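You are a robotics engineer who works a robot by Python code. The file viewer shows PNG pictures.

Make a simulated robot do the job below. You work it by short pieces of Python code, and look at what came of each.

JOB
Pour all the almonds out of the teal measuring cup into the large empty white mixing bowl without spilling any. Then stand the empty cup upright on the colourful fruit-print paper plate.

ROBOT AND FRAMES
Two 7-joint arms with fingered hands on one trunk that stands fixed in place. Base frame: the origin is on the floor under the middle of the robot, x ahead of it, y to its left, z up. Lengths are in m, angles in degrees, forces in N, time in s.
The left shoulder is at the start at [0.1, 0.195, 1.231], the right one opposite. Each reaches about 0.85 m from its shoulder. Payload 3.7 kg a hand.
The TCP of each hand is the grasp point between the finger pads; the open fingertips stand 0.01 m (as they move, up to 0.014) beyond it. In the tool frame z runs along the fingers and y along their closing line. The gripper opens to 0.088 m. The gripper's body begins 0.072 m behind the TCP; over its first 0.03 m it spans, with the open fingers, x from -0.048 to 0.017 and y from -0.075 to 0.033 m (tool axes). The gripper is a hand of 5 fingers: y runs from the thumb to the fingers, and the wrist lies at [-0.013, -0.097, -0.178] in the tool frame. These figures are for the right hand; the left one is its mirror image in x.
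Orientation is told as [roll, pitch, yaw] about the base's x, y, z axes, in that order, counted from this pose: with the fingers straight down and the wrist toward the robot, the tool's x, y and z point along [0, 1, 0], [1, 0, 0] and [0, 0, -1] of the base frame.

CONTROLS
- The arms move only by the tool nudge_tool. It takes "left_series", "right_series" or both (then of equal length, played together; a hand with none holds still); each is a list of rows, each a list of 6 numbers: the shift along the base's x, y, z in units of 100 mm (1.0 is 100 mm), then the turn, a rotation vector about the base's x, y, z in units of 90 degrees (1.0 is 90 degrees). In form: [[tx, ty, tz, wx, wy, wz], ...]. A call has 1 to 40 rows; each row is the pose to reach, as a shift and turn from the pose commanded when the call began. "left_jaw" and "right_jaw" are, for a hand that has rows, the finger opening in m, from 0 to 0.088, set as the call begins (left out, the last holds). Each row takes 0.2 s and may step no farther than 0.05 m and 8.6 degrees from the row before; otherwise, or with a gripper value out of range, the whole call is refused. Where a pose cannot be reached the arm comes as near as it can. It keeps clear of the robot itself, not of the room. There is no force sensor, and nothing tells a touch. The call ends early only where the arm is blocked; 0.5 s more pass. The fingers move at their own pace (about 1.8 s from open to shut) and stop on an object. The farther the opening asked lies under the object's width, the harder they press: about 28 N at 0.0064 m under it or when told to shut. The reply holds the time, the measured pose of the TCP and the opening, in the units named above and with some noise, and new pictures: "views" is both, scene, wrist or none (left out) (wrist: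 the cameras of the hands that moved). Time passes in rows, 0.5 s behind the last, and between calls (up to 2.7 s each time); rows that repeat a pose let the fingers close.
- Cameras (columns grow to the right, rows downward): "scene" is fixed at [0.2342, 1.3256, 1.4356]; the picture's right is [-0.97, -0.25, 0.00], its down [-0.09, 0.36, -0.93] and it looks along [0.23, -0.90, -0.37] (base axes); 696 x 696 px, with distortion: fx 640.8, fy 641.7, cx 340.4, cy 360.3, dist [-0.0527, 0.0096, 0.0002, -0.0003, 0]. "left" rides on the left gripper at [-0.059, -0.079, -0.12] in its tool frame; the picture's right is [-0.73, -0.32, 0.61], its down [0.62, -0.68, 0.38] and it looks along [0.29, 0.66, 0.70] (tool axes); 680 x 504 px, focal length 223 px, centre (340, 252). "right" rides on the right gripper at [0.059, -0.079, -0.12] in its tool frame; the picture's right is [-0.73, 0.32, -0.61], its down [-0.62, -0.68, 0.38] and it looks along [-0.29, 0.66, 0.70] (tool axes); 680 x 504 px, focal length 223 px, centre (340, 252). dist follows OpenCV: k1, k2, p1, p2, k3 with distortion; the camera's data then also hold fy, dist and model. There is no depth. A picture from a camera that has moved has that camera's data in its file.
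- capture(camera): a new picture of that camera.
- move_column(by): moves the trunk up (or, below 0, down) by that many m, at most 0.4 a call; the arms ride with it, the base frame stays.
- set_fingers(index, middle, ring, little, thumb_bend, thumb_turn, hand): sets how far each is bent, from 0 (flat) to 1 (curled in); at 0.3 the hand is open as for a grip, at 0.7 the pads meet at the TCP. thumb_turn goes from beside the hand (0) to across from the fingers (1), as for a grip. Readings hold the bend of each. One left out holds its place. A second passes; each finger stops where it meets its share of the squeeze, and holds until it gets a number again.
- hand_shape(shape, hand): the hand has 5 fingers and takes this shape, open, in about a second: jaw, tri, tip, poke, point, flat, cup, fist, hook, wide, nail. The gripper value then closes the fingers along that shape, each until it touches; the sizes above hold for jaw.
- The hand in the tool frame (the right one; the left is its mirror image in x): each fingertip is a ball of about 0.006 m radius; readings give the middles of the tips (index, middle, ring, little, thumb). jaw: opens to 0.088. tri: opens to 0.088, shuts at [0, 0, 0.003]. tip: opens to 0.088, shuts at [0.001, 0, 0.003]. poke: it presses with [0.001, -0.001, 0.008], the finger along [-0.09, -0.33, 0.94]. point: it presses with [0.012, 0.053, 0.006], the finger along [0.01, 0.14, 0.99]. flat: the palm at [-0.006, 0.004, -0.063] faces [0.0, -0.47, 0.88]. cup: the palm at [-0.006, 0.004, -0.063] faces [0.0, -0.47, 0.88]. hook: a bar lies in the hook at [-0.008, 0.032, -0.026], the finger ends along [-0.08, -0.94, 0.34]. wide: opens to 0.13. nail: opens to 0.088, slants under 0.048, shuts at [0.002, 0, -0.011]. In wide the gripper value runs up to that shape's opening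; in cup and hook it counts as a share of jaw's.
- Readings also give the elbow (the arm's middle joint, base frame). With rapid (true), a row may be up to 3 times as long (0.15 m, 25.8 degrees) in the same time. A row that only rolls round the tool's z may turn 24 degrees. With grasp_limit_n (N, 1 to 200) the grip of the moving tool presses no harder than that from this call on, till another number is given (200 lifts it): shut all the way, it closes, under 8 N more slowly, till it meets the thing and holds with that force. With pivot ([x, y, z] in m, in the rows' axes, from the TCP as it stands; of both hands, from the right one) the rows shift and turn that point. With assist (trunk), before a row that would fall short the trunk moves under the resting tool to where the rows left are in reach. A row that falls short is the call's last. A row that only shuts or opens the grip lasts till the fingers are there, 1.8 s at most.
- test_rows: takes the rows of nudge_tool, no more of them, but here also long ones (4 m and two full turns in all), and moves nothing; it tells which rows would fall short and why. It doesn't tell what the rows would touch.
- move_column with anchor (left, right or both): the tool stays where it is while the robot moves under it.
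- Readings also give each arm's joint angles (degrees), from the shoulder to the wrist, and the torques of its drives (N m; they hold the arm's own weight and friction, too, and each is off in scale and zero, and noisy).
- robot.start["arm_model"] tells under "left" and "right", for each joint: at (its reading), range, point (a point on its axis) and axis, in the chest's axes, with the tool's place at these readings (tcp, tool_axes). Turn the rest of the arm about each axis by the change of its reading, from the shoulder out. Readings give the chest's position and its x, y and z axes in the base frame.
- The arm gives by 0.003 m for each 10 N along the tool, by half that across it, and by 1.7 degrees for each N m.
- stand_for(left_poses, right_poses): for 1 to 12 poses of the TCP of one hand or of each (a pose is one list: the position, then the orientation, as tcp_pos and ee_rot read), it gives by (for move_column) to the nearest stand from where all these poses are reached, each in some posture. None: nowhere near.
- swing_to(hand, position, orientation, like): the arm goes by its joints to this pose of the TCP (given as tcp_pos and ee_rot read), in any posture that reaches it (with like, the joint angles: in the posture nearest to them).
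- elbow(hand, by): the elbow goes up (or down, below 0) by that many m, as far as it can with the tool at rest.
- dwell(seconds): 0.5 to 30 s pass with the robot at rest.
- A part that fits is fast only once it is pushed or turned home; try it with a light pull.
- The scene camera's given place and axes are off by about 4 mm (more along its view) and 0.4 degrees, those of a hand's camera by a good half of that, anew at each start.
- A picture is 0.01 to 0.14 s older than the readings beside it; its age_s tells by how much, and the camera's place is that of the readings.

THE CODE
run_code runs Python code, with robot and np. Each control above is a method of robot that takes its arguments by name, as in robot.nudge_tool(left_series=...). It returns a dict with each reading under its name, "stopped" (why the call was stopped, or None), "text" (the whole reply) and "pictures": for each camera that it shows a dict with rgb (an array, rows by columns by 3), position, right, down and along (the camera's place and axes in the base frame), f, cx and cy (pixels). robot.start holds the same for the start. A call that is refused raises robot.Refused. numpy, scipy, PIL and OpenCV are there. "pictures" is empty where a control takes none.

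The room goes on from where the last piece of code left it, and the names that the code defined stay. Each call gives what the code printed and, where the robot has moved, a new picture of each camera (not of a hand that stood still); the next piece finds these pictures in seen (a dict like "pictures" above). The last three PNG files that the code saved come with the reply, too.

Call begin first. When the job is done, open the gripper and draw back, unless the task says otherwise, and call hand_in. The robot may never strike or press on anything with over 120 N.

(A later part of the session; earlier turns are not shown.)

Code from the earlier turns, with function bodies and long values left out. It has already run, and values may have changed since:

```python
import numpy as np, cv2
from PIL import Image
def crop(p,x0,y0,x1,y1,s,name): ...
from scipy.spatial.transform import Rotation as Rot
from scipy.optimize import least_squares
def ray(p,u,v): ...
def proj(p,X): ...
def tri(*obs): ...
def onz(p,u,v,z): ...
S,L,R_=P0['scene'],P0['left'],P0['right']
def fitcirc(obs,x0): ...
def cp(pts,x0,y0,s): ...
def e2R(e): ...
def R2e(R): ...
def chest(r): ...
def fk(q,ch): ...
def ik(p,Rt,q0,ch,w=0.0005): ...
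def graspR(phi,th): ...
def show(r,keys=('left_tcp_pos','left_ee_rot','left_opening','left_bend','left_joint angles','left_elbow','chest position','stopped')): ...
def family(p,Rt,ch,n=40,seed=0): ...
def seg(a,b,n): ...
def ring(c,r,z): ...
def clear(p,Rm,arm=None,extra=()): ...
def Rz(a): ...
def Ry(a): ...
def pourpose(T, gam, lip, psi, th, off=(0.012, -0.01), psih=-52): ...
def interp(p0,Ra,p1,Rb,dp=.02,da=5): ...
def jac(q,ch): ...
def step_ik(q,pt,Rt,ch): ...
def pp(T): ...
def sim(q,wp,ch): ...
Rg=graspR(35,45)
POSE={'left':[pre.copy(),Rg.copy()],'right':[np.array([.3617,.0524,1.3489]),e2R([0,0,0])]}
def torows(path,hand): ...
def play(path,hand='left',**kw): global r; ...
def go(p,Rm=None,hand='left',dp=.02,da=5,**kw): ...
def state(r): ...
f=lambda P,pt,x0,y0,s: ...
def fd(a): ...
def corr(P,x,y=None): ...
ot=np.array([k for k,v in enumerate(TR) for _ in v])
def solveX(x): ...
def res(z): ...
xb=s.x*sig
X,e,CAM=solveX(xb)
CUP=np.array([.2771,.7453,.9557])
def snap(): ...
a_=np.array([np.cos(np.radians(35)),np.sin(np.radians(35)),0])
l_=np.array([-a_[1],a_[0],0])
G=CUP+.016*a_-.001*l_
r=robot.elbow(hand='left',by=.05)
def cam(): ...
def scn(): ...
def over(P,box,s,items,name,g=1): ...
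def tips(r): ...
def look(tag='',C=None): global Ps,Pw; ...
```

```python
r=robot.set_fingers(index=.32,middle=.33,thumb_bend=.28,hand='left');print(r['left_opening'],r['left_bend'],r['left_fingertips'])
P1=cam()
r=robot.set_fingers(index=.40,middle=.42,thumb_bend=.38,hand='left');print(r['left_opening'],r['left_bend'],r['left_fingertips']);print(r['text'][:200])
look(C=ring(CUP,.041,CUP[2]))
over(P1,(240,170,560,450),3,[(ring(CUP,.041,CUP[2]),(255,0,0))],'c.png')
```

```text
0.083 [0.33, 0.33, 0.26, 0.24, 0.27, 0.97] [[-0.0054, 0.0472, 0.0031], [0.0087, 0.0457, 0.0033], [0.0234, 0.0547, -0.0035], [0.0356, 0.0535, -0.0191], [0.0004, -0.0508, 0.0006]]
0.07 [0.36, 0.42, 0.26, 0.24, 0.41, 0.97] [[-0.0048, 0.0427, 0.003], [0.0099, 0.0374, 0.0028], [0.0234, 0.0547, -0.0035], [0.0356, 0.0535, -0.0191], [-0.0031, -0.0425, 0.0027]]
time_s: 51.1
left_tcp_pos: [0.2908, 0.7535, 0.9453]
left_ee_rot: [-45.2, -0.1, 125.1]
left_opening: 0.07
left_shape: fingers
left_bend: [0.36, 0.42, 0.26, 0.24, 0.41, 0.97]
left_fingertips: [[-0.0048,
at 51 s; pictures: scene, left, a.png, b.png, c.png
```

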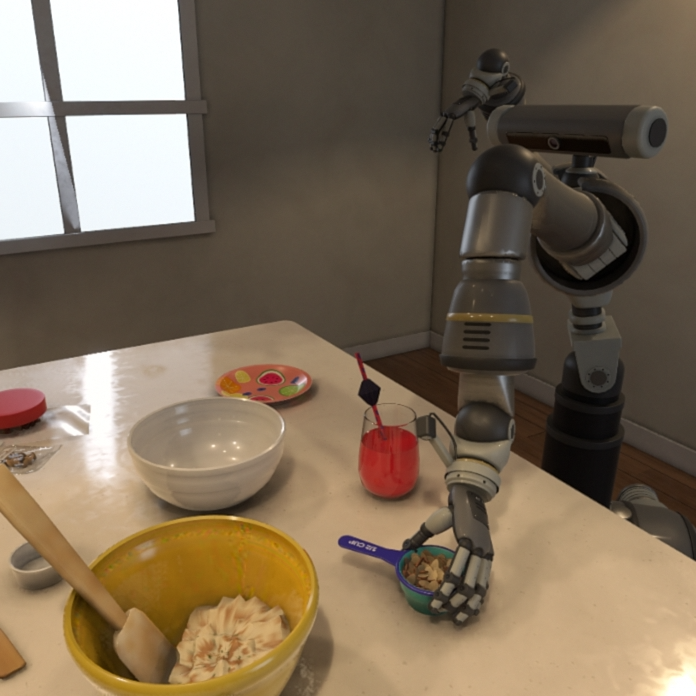

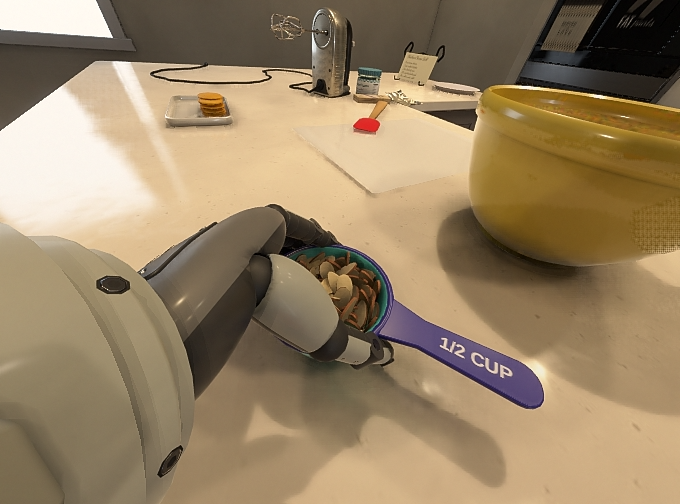

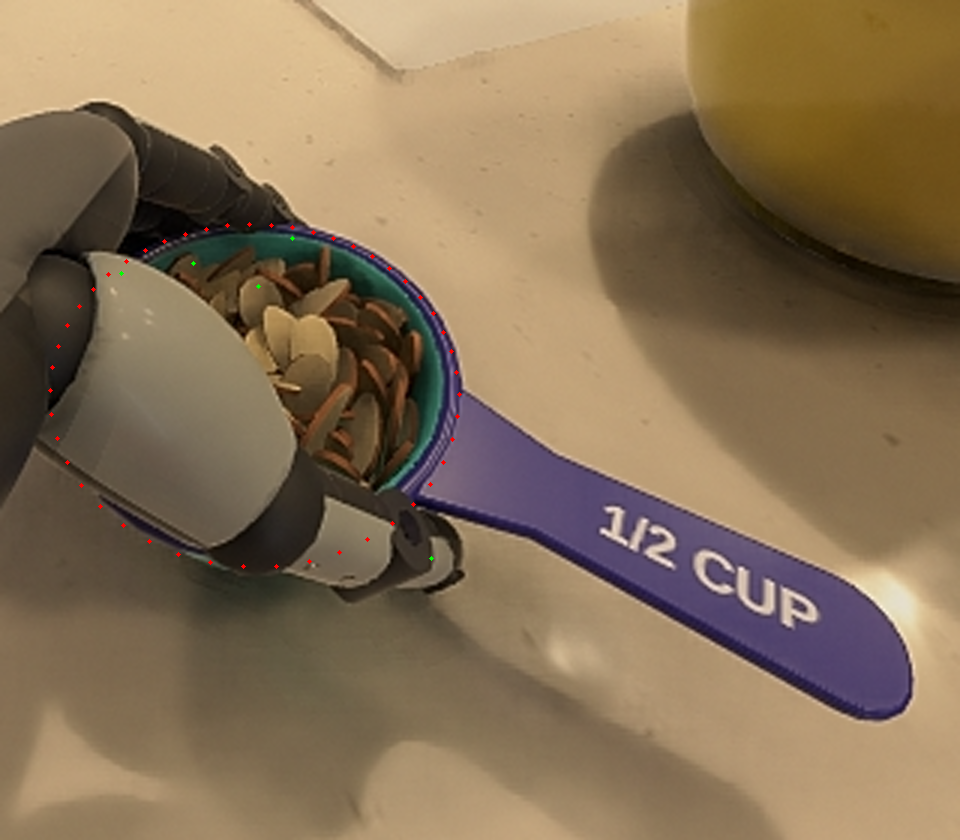

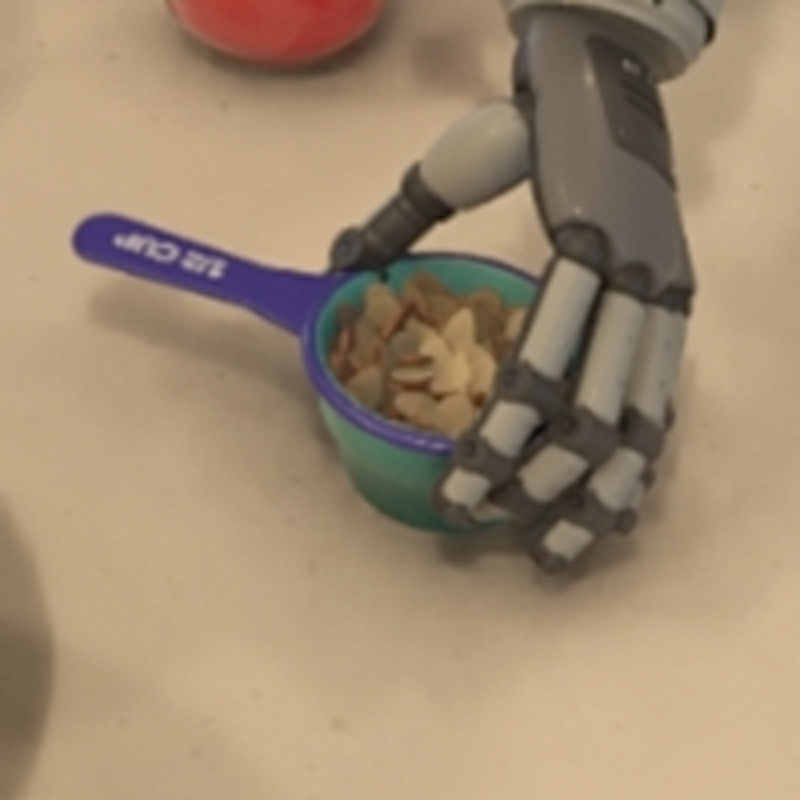

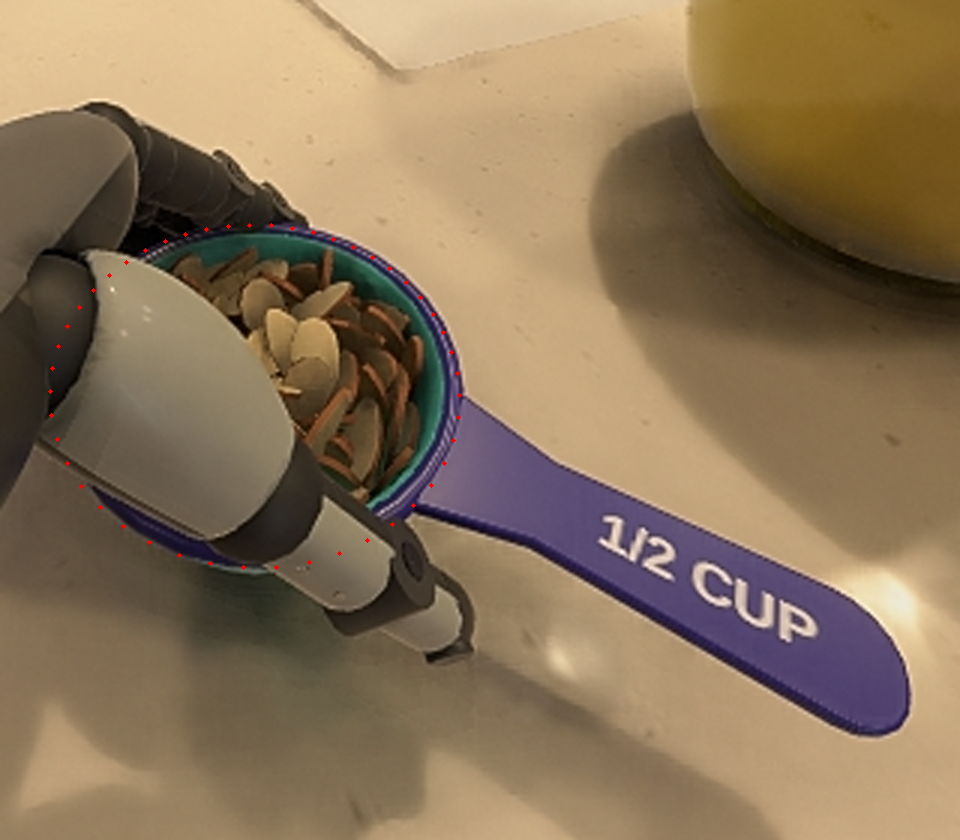

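```python
r=robot.set_fingers(index=.43,middle=.50,thumb_bend=.44,hand='left');print(r['left_opening'],r['left_bend'],r['left_fingertips'])
look(C=ring(CUP,.041,CUP[2]))
```

```text
0.0655 [0.37, 0.42, 0.26, 0.24, 0.47, 0.97] [[-0.0057, 0.0433, 0.0027], [0.0089, 0.0374, 0.0043], [0.0234, 0.0547, -0.0035], [0.0356, 0.0535, -0.0191], [-0.0026, -0.0383, 0.0034]]
at 55 s; pictures: scene, left, a.png, b.png
```

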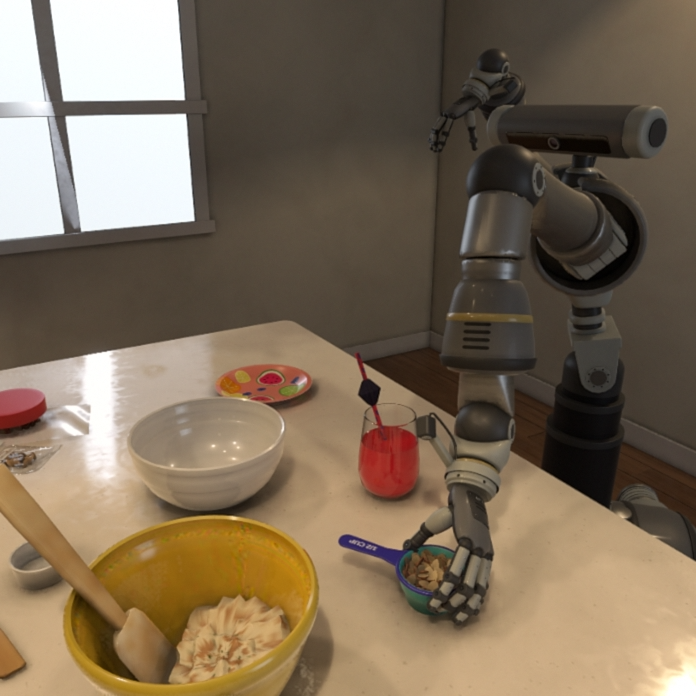

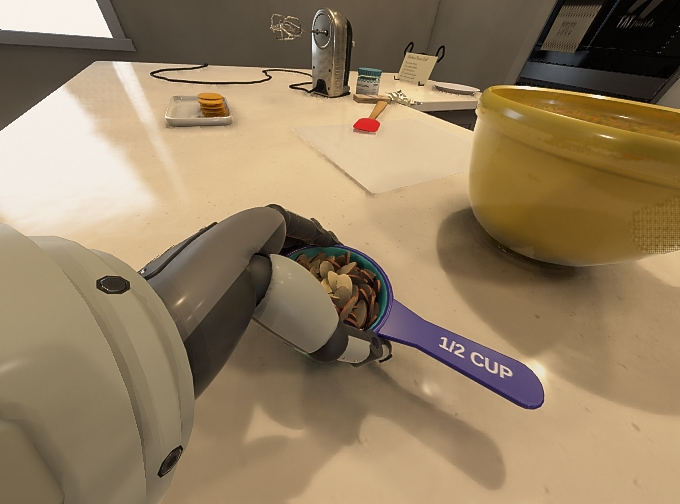

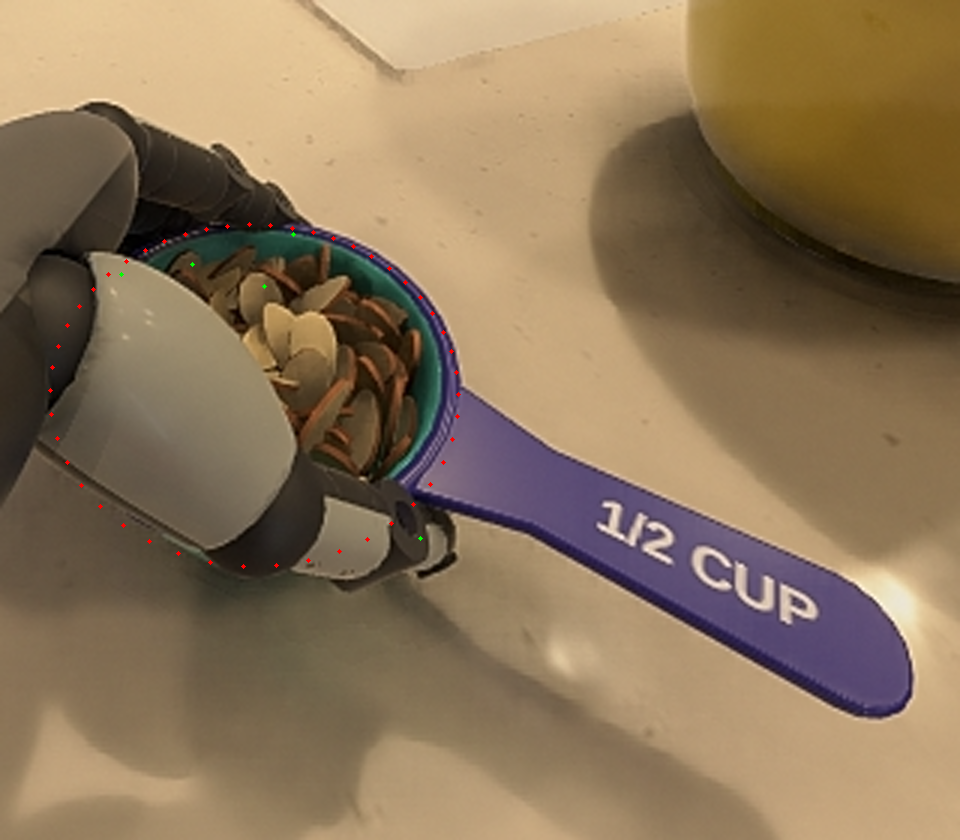

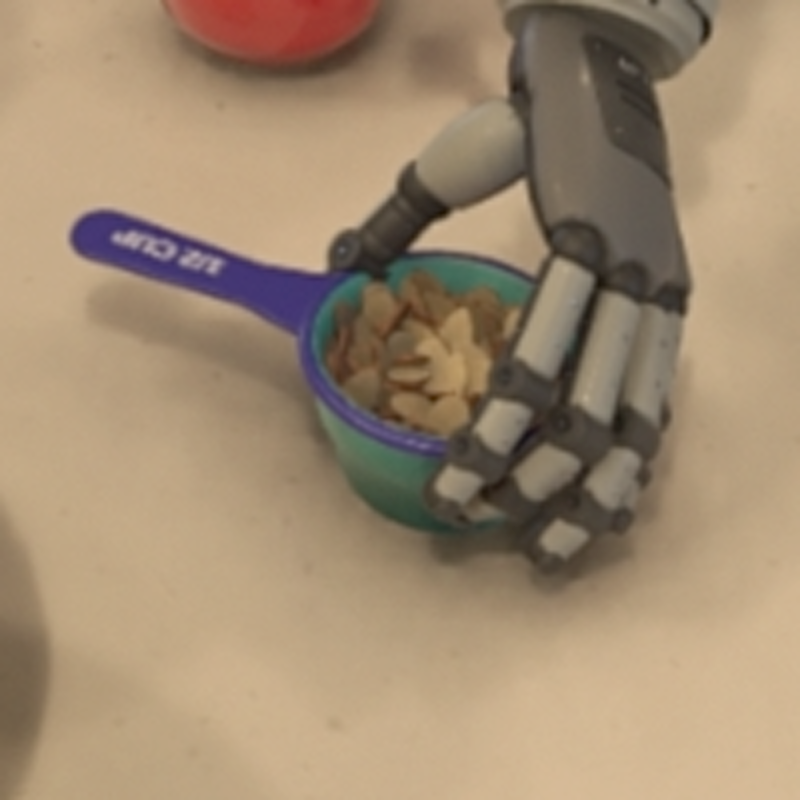

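```python
d=X[:,:2]-CUP[:2];hd=np.array([np.cos(np.radians(-13.5)),np.sin(np.radians(-13.5))])
sel=(d@hd>.045)&(d@hd<.12)&(np.abs(d@[-hd[1],hd[0]])<.015)&(abs(X[:,2]-.96)<.02)
cnt=np.bincount(ot);print(np.c_[d[sel]@hd,X[sel,2],cnt[sel]][cnt[sel]>4].round(4))
def purple(P):
    im=cv2.resize(P['rgb'],None,fx=3,fy=3,interpolation=cv2.INTER_CUBIC).astype(float)
    return ((im[...,2]-im[...,1]>8)&(im[...,2]>im[...,0]-4)).astype(np.uint8)
def contour(P):
    m=cv2.morphologyEx(purple(P),cv2.MORPH_CLOSE,np.ones((7,7),np.uint8))
    c=max(cv2.findContours(m,cv2.RETR_EXTERNAL,cv2.CHAIN_APPROX_NONE)[0],key=len)[:,0]
    return (c+.5)/3-.5
c=contour(CAM[5]);
for z in (.9557,):
    Q=np.array([onz(CAM[5],*q,z) for q in c[::6]])
im=Pw['rgb'].copy();Image.fromarray(np.hstack([purple(CAM[5])[700:1250,1050:1700],purple(Pw)[700:1250,1000:1650]])*255).save('a.png')
print(len(Q))
```

```text
[[ 0.0838  0.9559  5.    ]
 [ 0.0935  0.9568  9.    ]
 [ 0.0987  0.9564 10.    ]
 [ 0.1003  0.9564  8.    ]
 [ 0.102   0.9563 10.    ]
 [ 0.1078  0.9562  5.    ]
 [ 0.0934  0.9568  8.    ]
 [ 0.071   0.9562  8.    ]
 [ 0.0772  0.9558  9.    ]
 [ 0.0905  0.9562  9.    ]
 [ 0.0922  0.9561  9.    ]
 [ 0.0921  0.9556  7.    ]
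 [ 0.0975  0.956   7.    ]
 [ 0.1004  0.9564  6.    ]
 [ 0.0709  0.9557  6.    ]
 [ 0.071   0.9555  7.    ]
 [ 0.0747  0.956   5.    ]
 [ 0.0804  0.9557  6.    ]
 [ 0.0821  0.956   6.    ]
 [ 0.0742  0.9561  5.    ]
 [ 0.0779  0.9557  8.    ]
 [ 0.1041  0.9554  6.    ]
 [ 0.0777  0.9566  8.    ]
 [ 0.0964  0.9561  5.    ]
 [ 0.1026  0.9554  5.    ]
 [ 0.0955  0.9552  6.    ]
 [ 0.0634  0.9507  7.    ]
 [ 0.0695  0.9556  8.    ]
 [ 0.0738  0.9549  5.    ]
 [ 0.089   0.9555  6.    ]
 [ 0.0957  0.956   8.    ]
 [ 0.0696  0.9553  5.    ]
 [ 0.0857  0.9555  6.    ]
 [ 0.0957  0.956   7.    ]
 [ 0.0783  0.9549  5.    ]
 [ 0.0891  0.9554  6.    ]
 [ 0.0975  0.9561  5.    ]
 [ 0.0895  0.9543  5.    ]]
199
at 55 s; pictures: a.png
```

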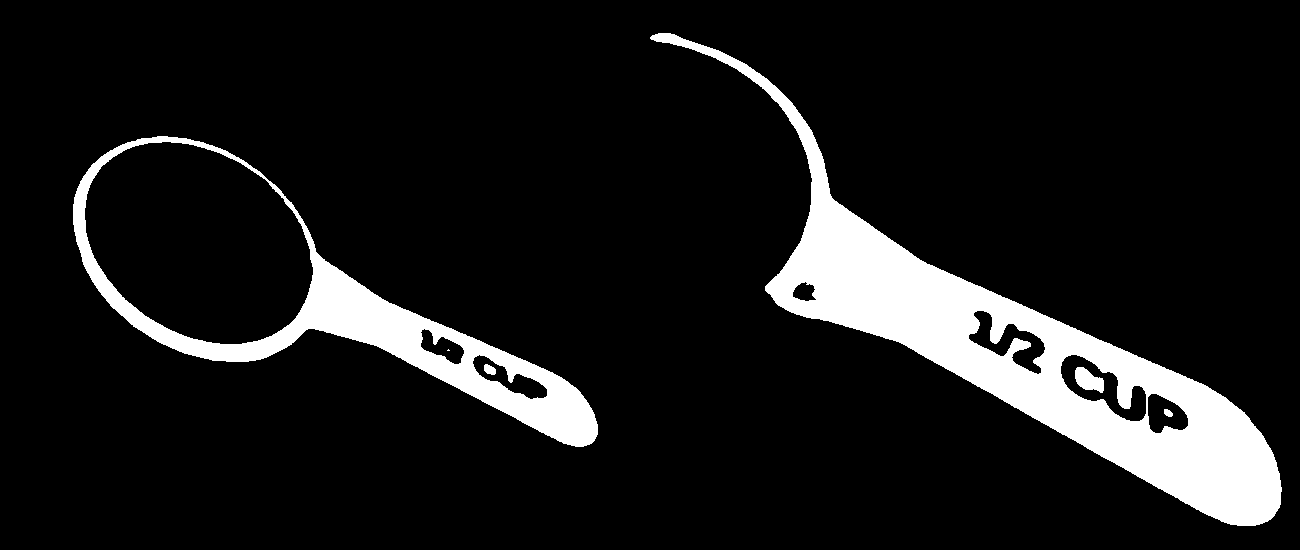

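```python
from scipy.spatial import cKDTree
CUP[2]=.955
MOD=np.array([onz(CAM[5],*q,.955) for q in contour(CAM[5])[::5]])-CUP   # outline, cup frame = base axes at start
def cfit_res(P,tree,cs,X3):
    uv=proj(P,X3);dist,i=tree.query(uv);tn=np.roll(uv,-1,0)-np.roll(uv,1,0);tn/=np.linalg.norm(tn,axis=1)[:,None]+1e-9
    e=uv-cs[i];return dist,tn[:,0]*e[:,1]-tn[:,1]*e[:,0]
def allcont(P):
    m=cv2.morphologyEx(purple(P),cv2.MORPH_CLOSE,np.ones((5,5),np.uint8))
    return np.vstack([(c[:,0]+.5)/3-.5 for c in cv2.findContours(m,cv2.RETR_EXTERNAL,cv2.CHAIN_APPROX_NONE)[0] if len(c)>40])
# scene correction
cs=contour(S);tr=cKDTree(cs)
xs=least_squares(lambda x:cfit_res(corr(S,np.r_[0,0,0,x,0]),tr,cs,MOD+CUP)[1],[-.004,.005],loss='soft_l1',diff_step=1e-3).x;XS=np.r_[0,0,0,xs,0];print(np.degrees(xs))
def scn(): return corr(robot.capture(camera='scene')['pictures']['scene'],XS)
def cupfit(views,C0,Rc0):
    D=[]
    for P in views:
        cs=allcont(P);D.append((P,cKDTree(cs),cs))
    x=np.zeros(6)
    def pts(x): return C0+x[:3]*.01+MOD@(Rot.from_rotvec(x[3:]*.1).as_matrix()@Rc0).T
    for thr in (5,3,2,1.3,1.0):
        sel=[cfit_res(P,t_,cs,pts(x))[0]<thr for P,t_,cs in D]
        s=least_squares(lambda x:np.concatenate([cfit_res(P,t_,cs,pts(x))[1][m] for (P,t_,cs),m in zip(D,sel)]+[x*.3]),x,loss='soft_l1',f_scale=.4,diff_step=None,x_scale=1.)
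        x=s.x
    return C0+x[:3]*.01,Rot.from_rotvec(x[3:]*.1).as_matrix()@Rc0,[int(m.sum()) for m in sel],float(np.median(np.abs(s.fun)))
HOLD=None
def measure(usescene=True):
    global HOLD,Pw,Ps,Cc,Rc
    p=np.array(r['left_tcp_pos']);Rm=e2R(r['left_ee_rot'])
    C0,Rc0=(CUP.copy(),np.eye(3)) if HOLD is None else (p+Rm@HOLD[0],Rm@HOLD[1])
    Pw=cam();Ps=scn()
    Cc,Rc,n,e=cupfit([Pw,Ps] if usescene else [Pw],C0,Rc0)
    HOLD=(Rm.T@(Cc-p),Rm.T@Rc)
    print('cup',Cc.round(4),'axis',Rc[:,2].round(3),'tilt %.1f'%np.degrees(np.arccos(Rc[2,2])),'| in hand',HOLD[0].round(4),np.degrees(Rot.from_matrix(Rg@HOLD[1]).as_rotvec()).round(1),n,round(e,2),r['left_bend'])
    Mo=Cc+MOD@Rc.T
    over(Pw,(240,170,560,450),3,[(Mo,(255,0,0))],'a.png')
    u,v=proj(Ps,p)[0].astype(int);u=int(np.clip(u,110,586));v=int(np.clip(v,100,596))
    over(Ps,(u-110,v-100,u+110,v+100),4,[(Mo[::3],(255,0,0))],'b.png',.8)
measure()
r=robot.set_fingers(thumb_bend=.50,hand='left');print(r['left_opening'],r['left_bend'],r['left_fingertips'])
measure()
go(G+[0,0,.012],Rg,dp=.003);state(r);measure()
```

```text
[-0.27353161  0.23572724]
cup [0.2771 0.747  0.9559] axis [-0.022  0.016  1.   ] tilt 1.5 | in hand [ 0.0031  0.0027 -0.0179] [-1.1 -1.1 -0.8] [149, 152] 0.26 [0.37, 0.42, 0.26, 0.24, 0.47, 0.97]
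0.0591 [0.35, 0.39, 0.26, 0.24, 0.55, 0.96] [[-0.0072, 0.0453, 0.0024], [0.0105, 0.0399, 0.004], [0.0234, 0.0547, -0.0035], [0.0356, 0.0535, -0.0191], [-0.005, -0.0302, 0.0017]]
cup [0.2745 0.7492 0.9574] axis [-0.039  0.094  0.995] tilt 5.9 | in hand [ 0.003   0.0056 -0.0203] [-5.7 -2.4  1.6] [78, 151] 0.13 [0.35, 0.39, 0.26, 0.24, 0.55, 0.96]
[0.2913, 0.7543, 0.9575] [-45.0, -0.1, 125.0] 0.0574 [ 148.   52.  127.  102.   10.  -38. -112.] elb [0.242, 0.4704, 1.3556] {'bowl': (0.198, 'cam'), 'glass': (0.067, 'fore'), 'yellow': (0.136, 'f'), 'table': (0.019, 'f')} chest [0.0815, -0.0007, 1.2318]
cup [0.2732 0.7456 0.9663] axis [-0.039  0.105  0.994] tilt 6.5 | in hand [ 0.0078  0.0033 -0.0202] [-6.2 -2.   5.7] [153, 143] 0.31 [0.39, 0.43, 0.26, 0.24, 0.45, 0.97]
at 60 s; pictures: scene, left, a.png, b.png
```

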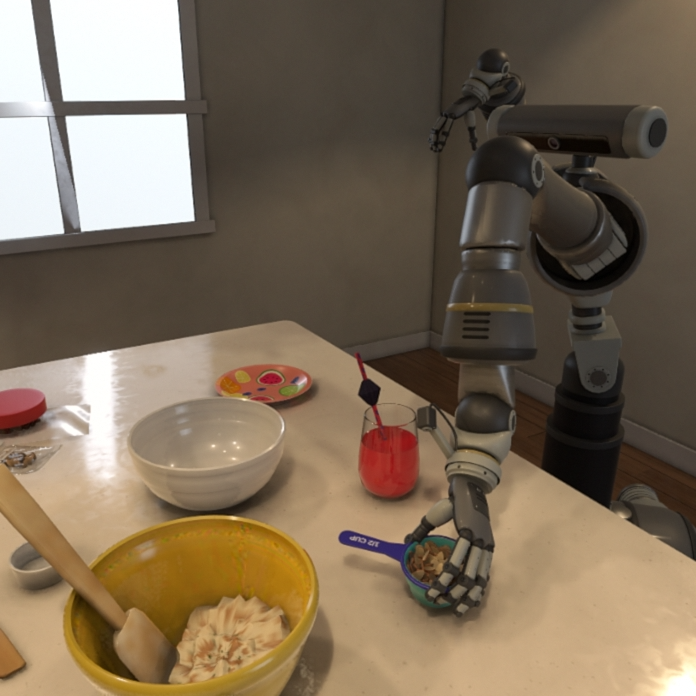

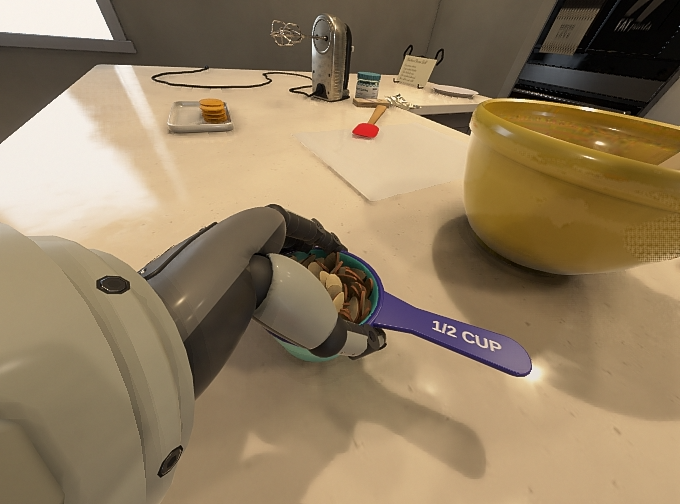

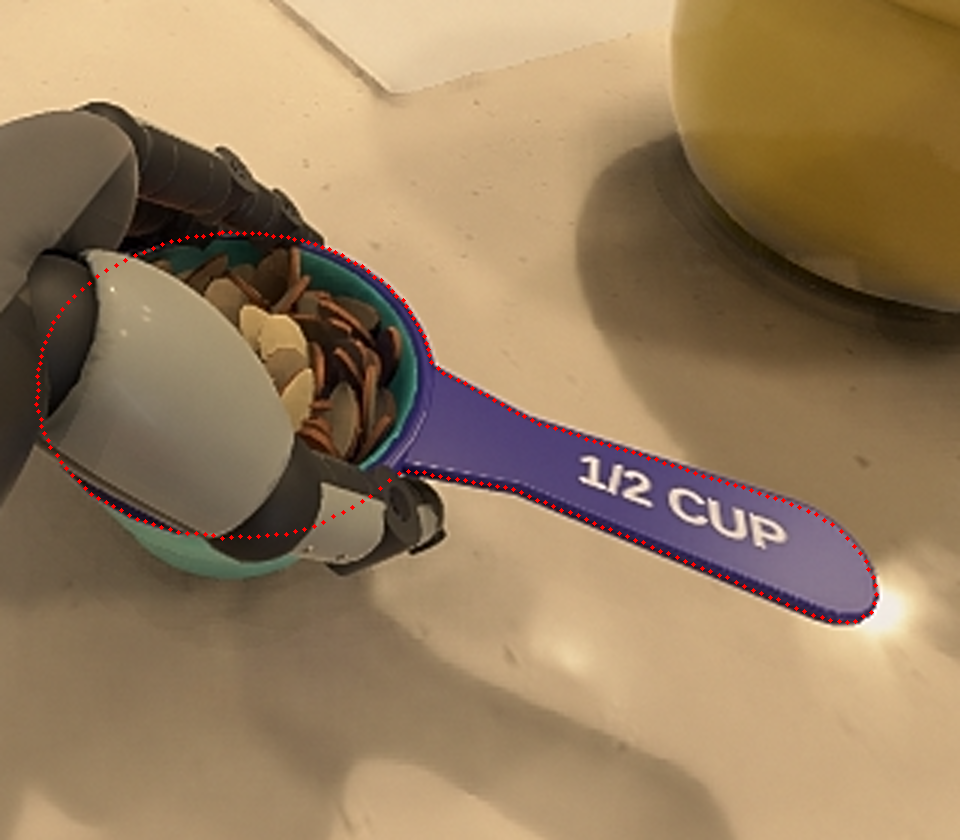

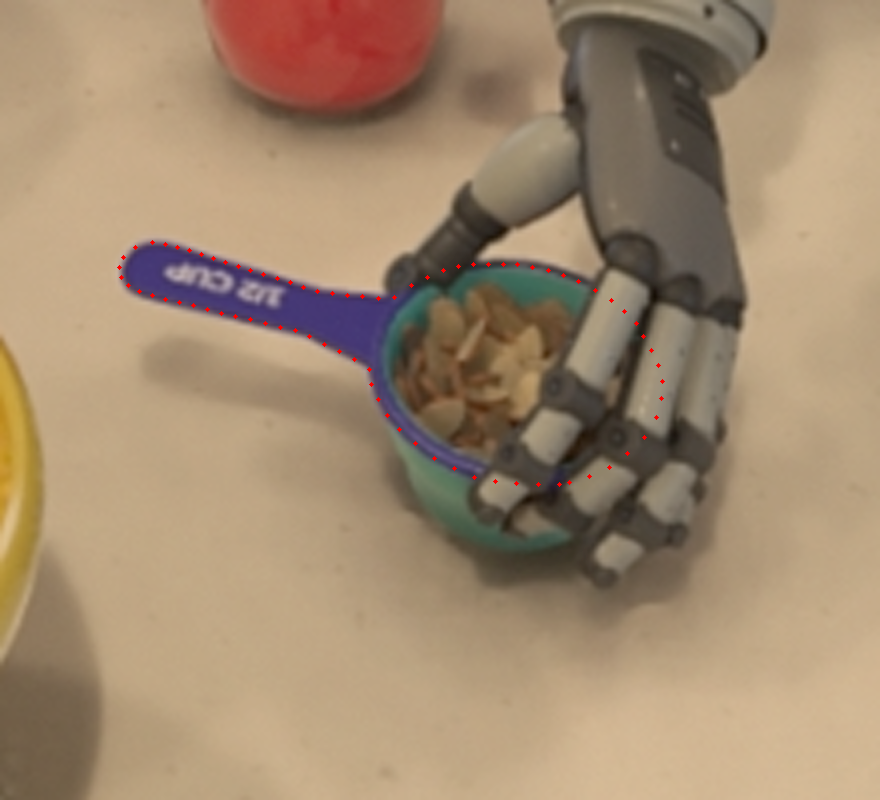

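```python
print(r['left_fingertips'])
Pprev=Pw
for i in range(3):
    r=robot.dwell(seconds=2);measure();print(r['left_opening'],r['left_fingertips'])
def tipcup():
    T=(tips(r)-Cc)@Rc
    for n,x in zip('imrlt',T): print(n,'r %.4f az %.0f h %.4f'%(np.hypot(x[0],x[1]),np.degrees(np.arctan2(x[1],x[0])),x[2]))
tipcup()
```

```text
[[-0.0056, 0.0393, 0.0041], [0.0103, 0.0358, 0.0032], [0.0234, 0.0547, -0.0035], [0.0356, 0.0535, -0.0191], [-0.0036, -0.0333, 0.0028]]
cup [0.2726 0.7458 0.9661] axis [-0.045  0.097  0.994] tilt 6.1 | in hand [ 0.008   0.0037 -0.0204] [-5.8 -2.4  5.9] [145, 144] 0.29 [0.39, 0.42, 0.26, 0.24, 0.47, 0.98]
0.0557 [[-0.0056, 0.0393, 0.0041], [0.0103, 0.0358, 0.0032], [0.0234, 0.0547, -0.0035], [0.0356, 0.0535, -0.0191], [-0.003, -0.0312, 0.0023]]
cup [0.2726 0.7458 0.966 ] axis [-0.046  0.096  0.994] tilt 6.1 | in hand [ 0.0081  0.0037 -0.0204] [-5.7 -2.4  5.8] [146, 146] 0.32 [0.39, 0.42, 0.26, 0.24, 0.47, 0.98]
0.0557 [[-0.0056, 0.0393, 0.0041], [0.0103, 0.0358, 0.0032], [0.0234, 0.0547, -0.0035], [0.0356, 0.0535, -0.0191], [-0.003, -0.0312, 0.0023]]
cup [0.2726 0.7458 0.966 ] axis [-0.046  0.096  0.994] tilt 6.1 | in hand [ 0.0081  0.0037 -0.0204] [-5.7 -2.4  5.8] [145, 145] 0.31 [0.39, 0.42, 0.26, 0.24, 0.47, 0.98]
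0.0557 [[-0.0056, 0.0393, 0.0041], [0.0103, 0.0358, 0.0032], [0.0234, 0.0547, -0.0035], [0.0356, 0.0535, -0.0191], [-0.003, -0.0312, 0.0023]]
i r 0.0452 az 82 h -0.0033
m r 0.0372 az 95 h -0.0144
r r 0.0531 az 118 h -0.0171
l r 0.0548 az 139 h -0.0152
t r 0.0416 az -25 h -0.0114
at 73 s; pictures: scene, a.png, b.png
```

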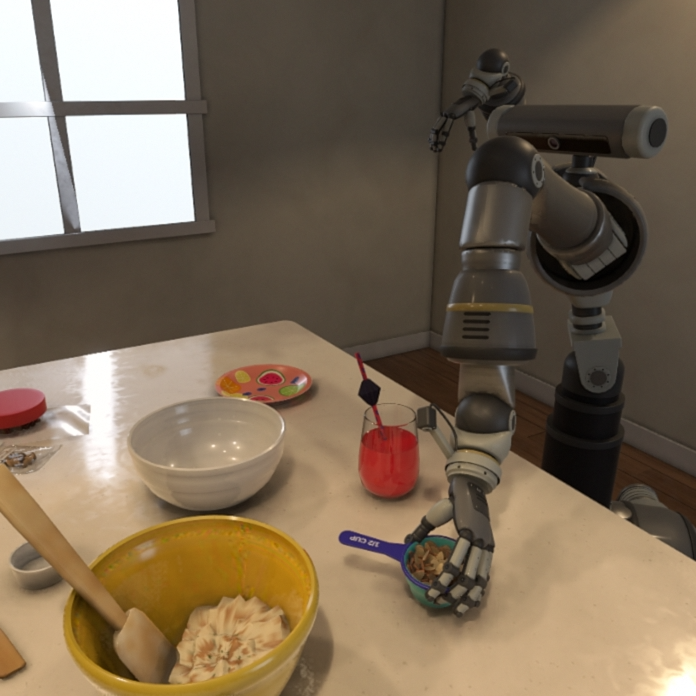

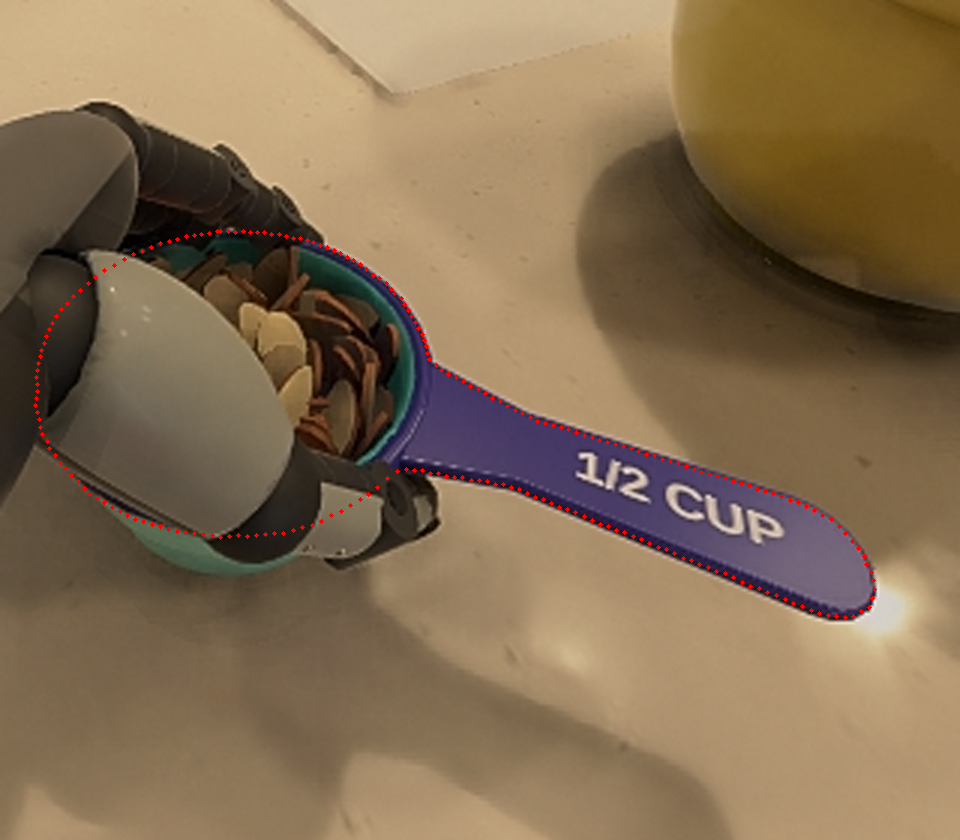

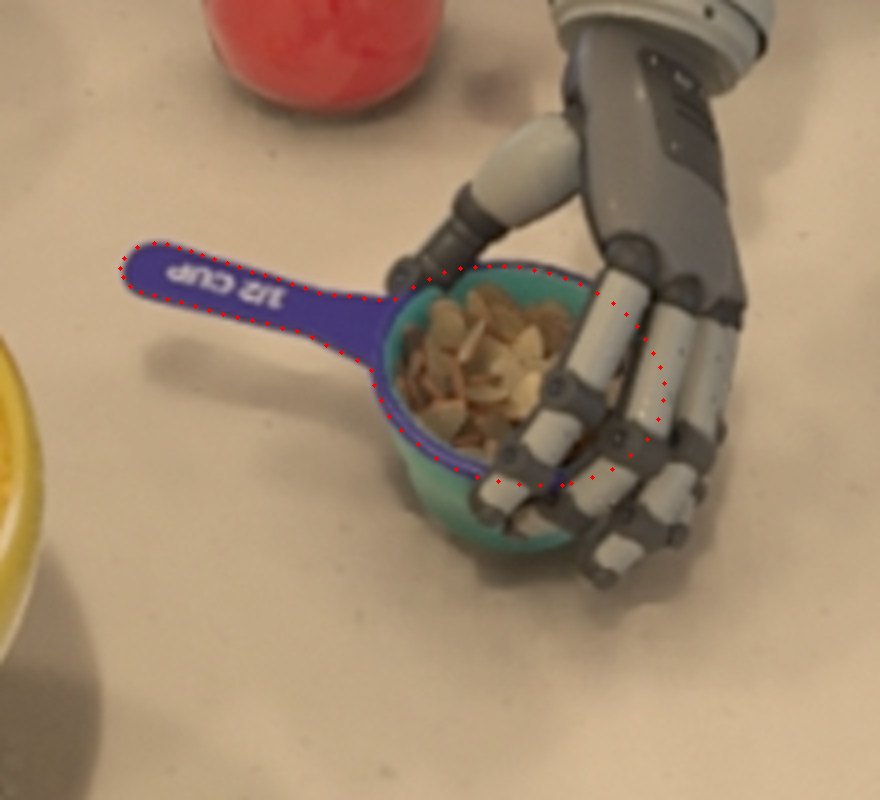

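```python
for b in (.34,.38,.42):
    H0=HOLD
    r=robot.set_fingers(ring=b,little=b,hand='left');measure();print(r['left_fingertips'])
    if np.linalg.norm(HOLD[0]-H0[0])>.002:break
tipcup()
```

```text
cup [0.2725 0.7457 0.9657] axis [-0.045  0.09   0.995] tilt 5.8 | in hand [ 0.0084  0.0037 -0.0202] [-5.4 -2.4  5.7] [146, 144] 0.3 [0.39, 0.42, 0.34, 0.33, 0.45, 0.98]
[[-0.0056, 0.0393, 0.0041], [0.0103, 0.0358, 0.0032], [0.0229, 0.0454, -0.0001], [0.0355, 0.0464, -0.0149], [-0.002, -0.0305, 0.0027]]
cup [0.2727 0.7459 0.966 ] axis [-0.045  0.098  0.994] tilt 6.2 | in hand [ 0.008   0.0037 -0.0202] [-5.8 -2.4  5.5] [148, 143] 0.31 [0.4, 0.42, 0.38, 0.4, 0.45, 0.98]
[[-0.0077, 0.0381, 0.004], [0.0103, 0.0358, 0.0032], [0.0235, 0.0423, -0.0001], [0.0359, 0.0406, -0.0115], [-0.002, -0.0305, 0.0027]]
cup [0.2731 0.7454 0.966 ] axis [-0.06   0.105  0.993] tilt 6.9 | in hand [ 0.0079  0.0031 -0.0202] [-6.3 -3.2  6. ] [147, 145] 0.31 [0.41, 0.43, 0.42, 0.43, 0.45, 0.98]
[[-0.0054, 0.0381, 0.0036], [0.0092, 0.0358, 0.0039], [0.024, 0.0365, 0.0], [0.0356, 0.0384, -0.011], [-0.0033, -0.0321, 0.0034]]
i r 0.0443 az 82 h -0.0028
m r 0.0383 az 94 h -0.0137
r r 0.0364 az 114 h -0.0214
l r 0.0403 az 137 h -0.0217
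t r 0.0420 az -25 h -0.0127
at 82 s; pictures: scene, a.png, b.png
```

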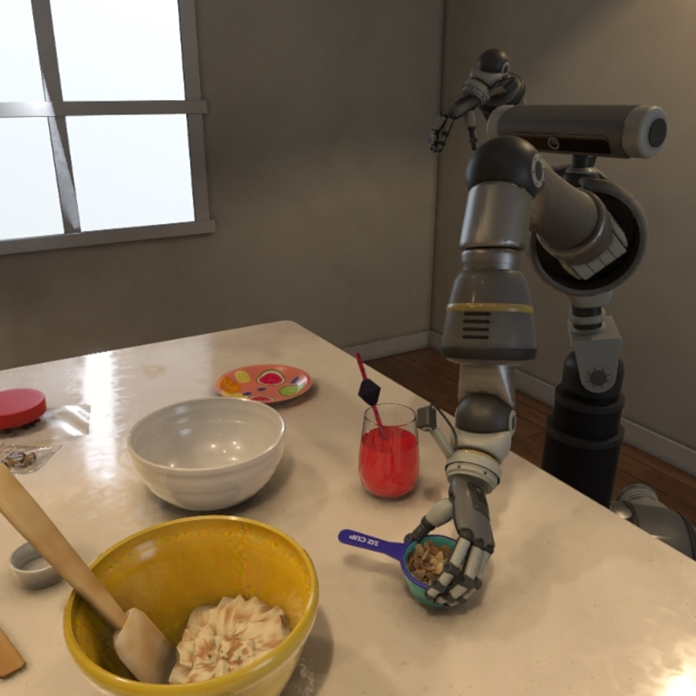

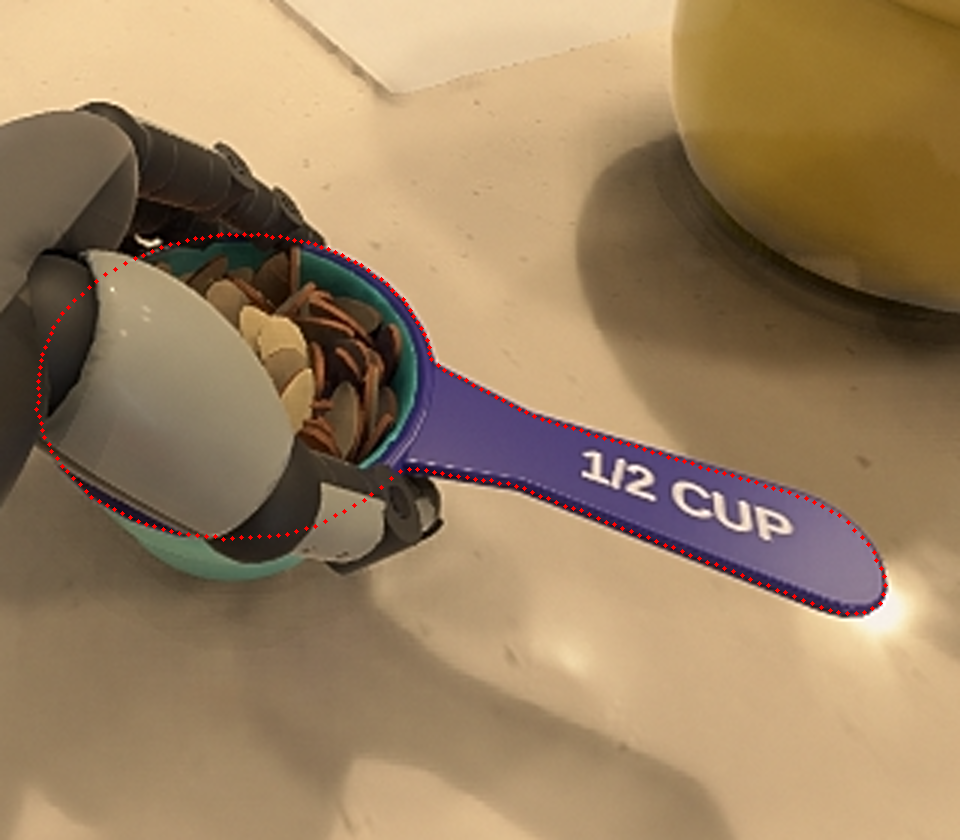

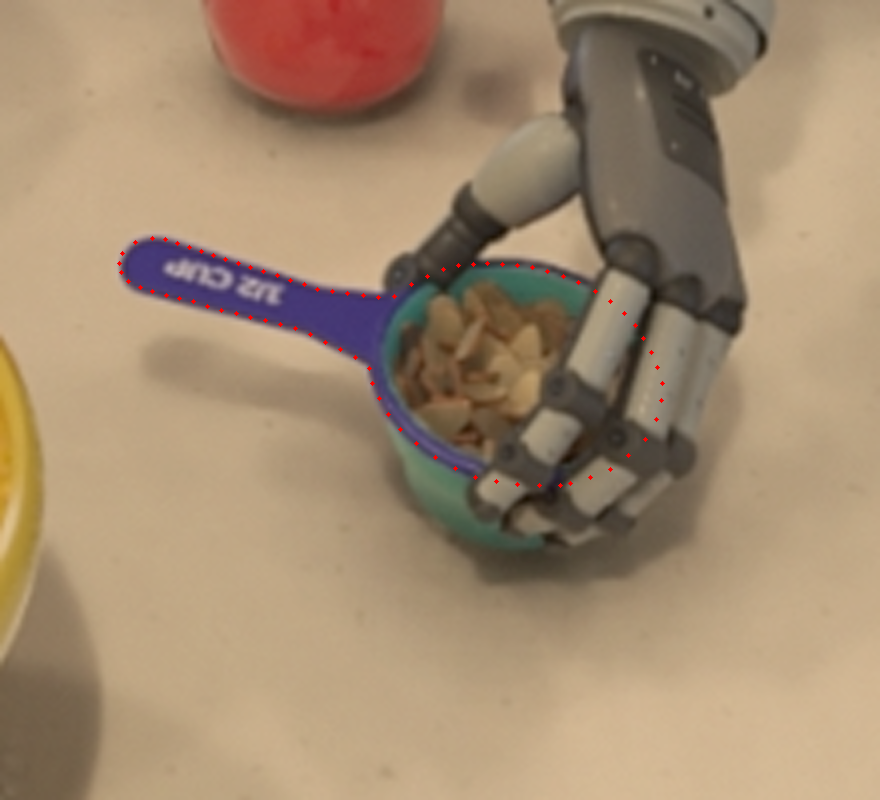

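```python
HP=(HOLD[0].copy(),HOLD[1].copy())
def hand_for(C,Rc,H=None):
    H=H or HP;Rm=Rc@H[1].T;return C-Rm@H[0],Rm
def smooth(p0,Ra,p1,Rb,n):
    rv=Rot.from_matrix(Rb@Ra.T).as_rotvec();s=np.arange(1,n+1)/n;s=.5-.5*np.cos(np.pi*s)
    return [(p0+(p1-p0)*k,Rot.from_rotvec(rv*k).as_matrix()@Ra) for k in s]
def glide(p,Rm,n,**kw): return play(smooth(*POSE['left'],np.array(p,float),Rm,n),**kw)
glide(*hand_for(np.array([.268,.748,1.01]),Rz(6)),10);state(r);measure()
glide(*hand_for(np.array([.275,.75,1.19]),Rz(6)),18);state(r);measure()
```

```text
[0.2854, 0.7572, 1.0003] [-45.7, -7.2, 125.1] 0.0548 [ 148.   45.  124.  106.   12.  -41. -113.] elb [0.2593, 0.4482, 1.3775] {'bowl': (0.206, 'cam'), 'glass': (0.077, 'wrist'), 'yellow': (0.129, 'f'), 'table': (0.068, 'f')} chest [0.0816, -0.0007, 1.2318]
cup [0.2673 0.7481 1.0118] axis [0.002 0.01  1.   ] tilt 0.6 | in hand [ 0.0061  0.0044 -0.0221] [-7.1 -3.1  5.7] [133, 135] 0.26 [0.41, 0.43, 0.42, 0.43, 0.45, 0.98]
[0.2928, 0.76, 1.1806] [-45.7, -7.1, 125.1] 0.0548 [ 161.   24.  108.  108.    1.  -18. -104.] elb [0.2456, 0.3566, 1.4846] {'bowl': (0.258, 'f'), 'glass': (0.198, 'f'), 'yellow': (0.182, 'f'), 'table': (0.248, 'f')} chest [0.0798, 0.0004, 1.2344]
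cup [0.2747 0.7509 1.1897] axis [-0.007 -0.004  1.   ] tilt 0.5 | in hand [ 0.0078  0.004  -0.0204] [-6.1 -3.6  5.7] [142, 74] 0.27 [0.41, 0.43, 0.42, 0.43, 0.45, 0.98]
at 93 s; pictures: scene, left, a.png, b.png
```

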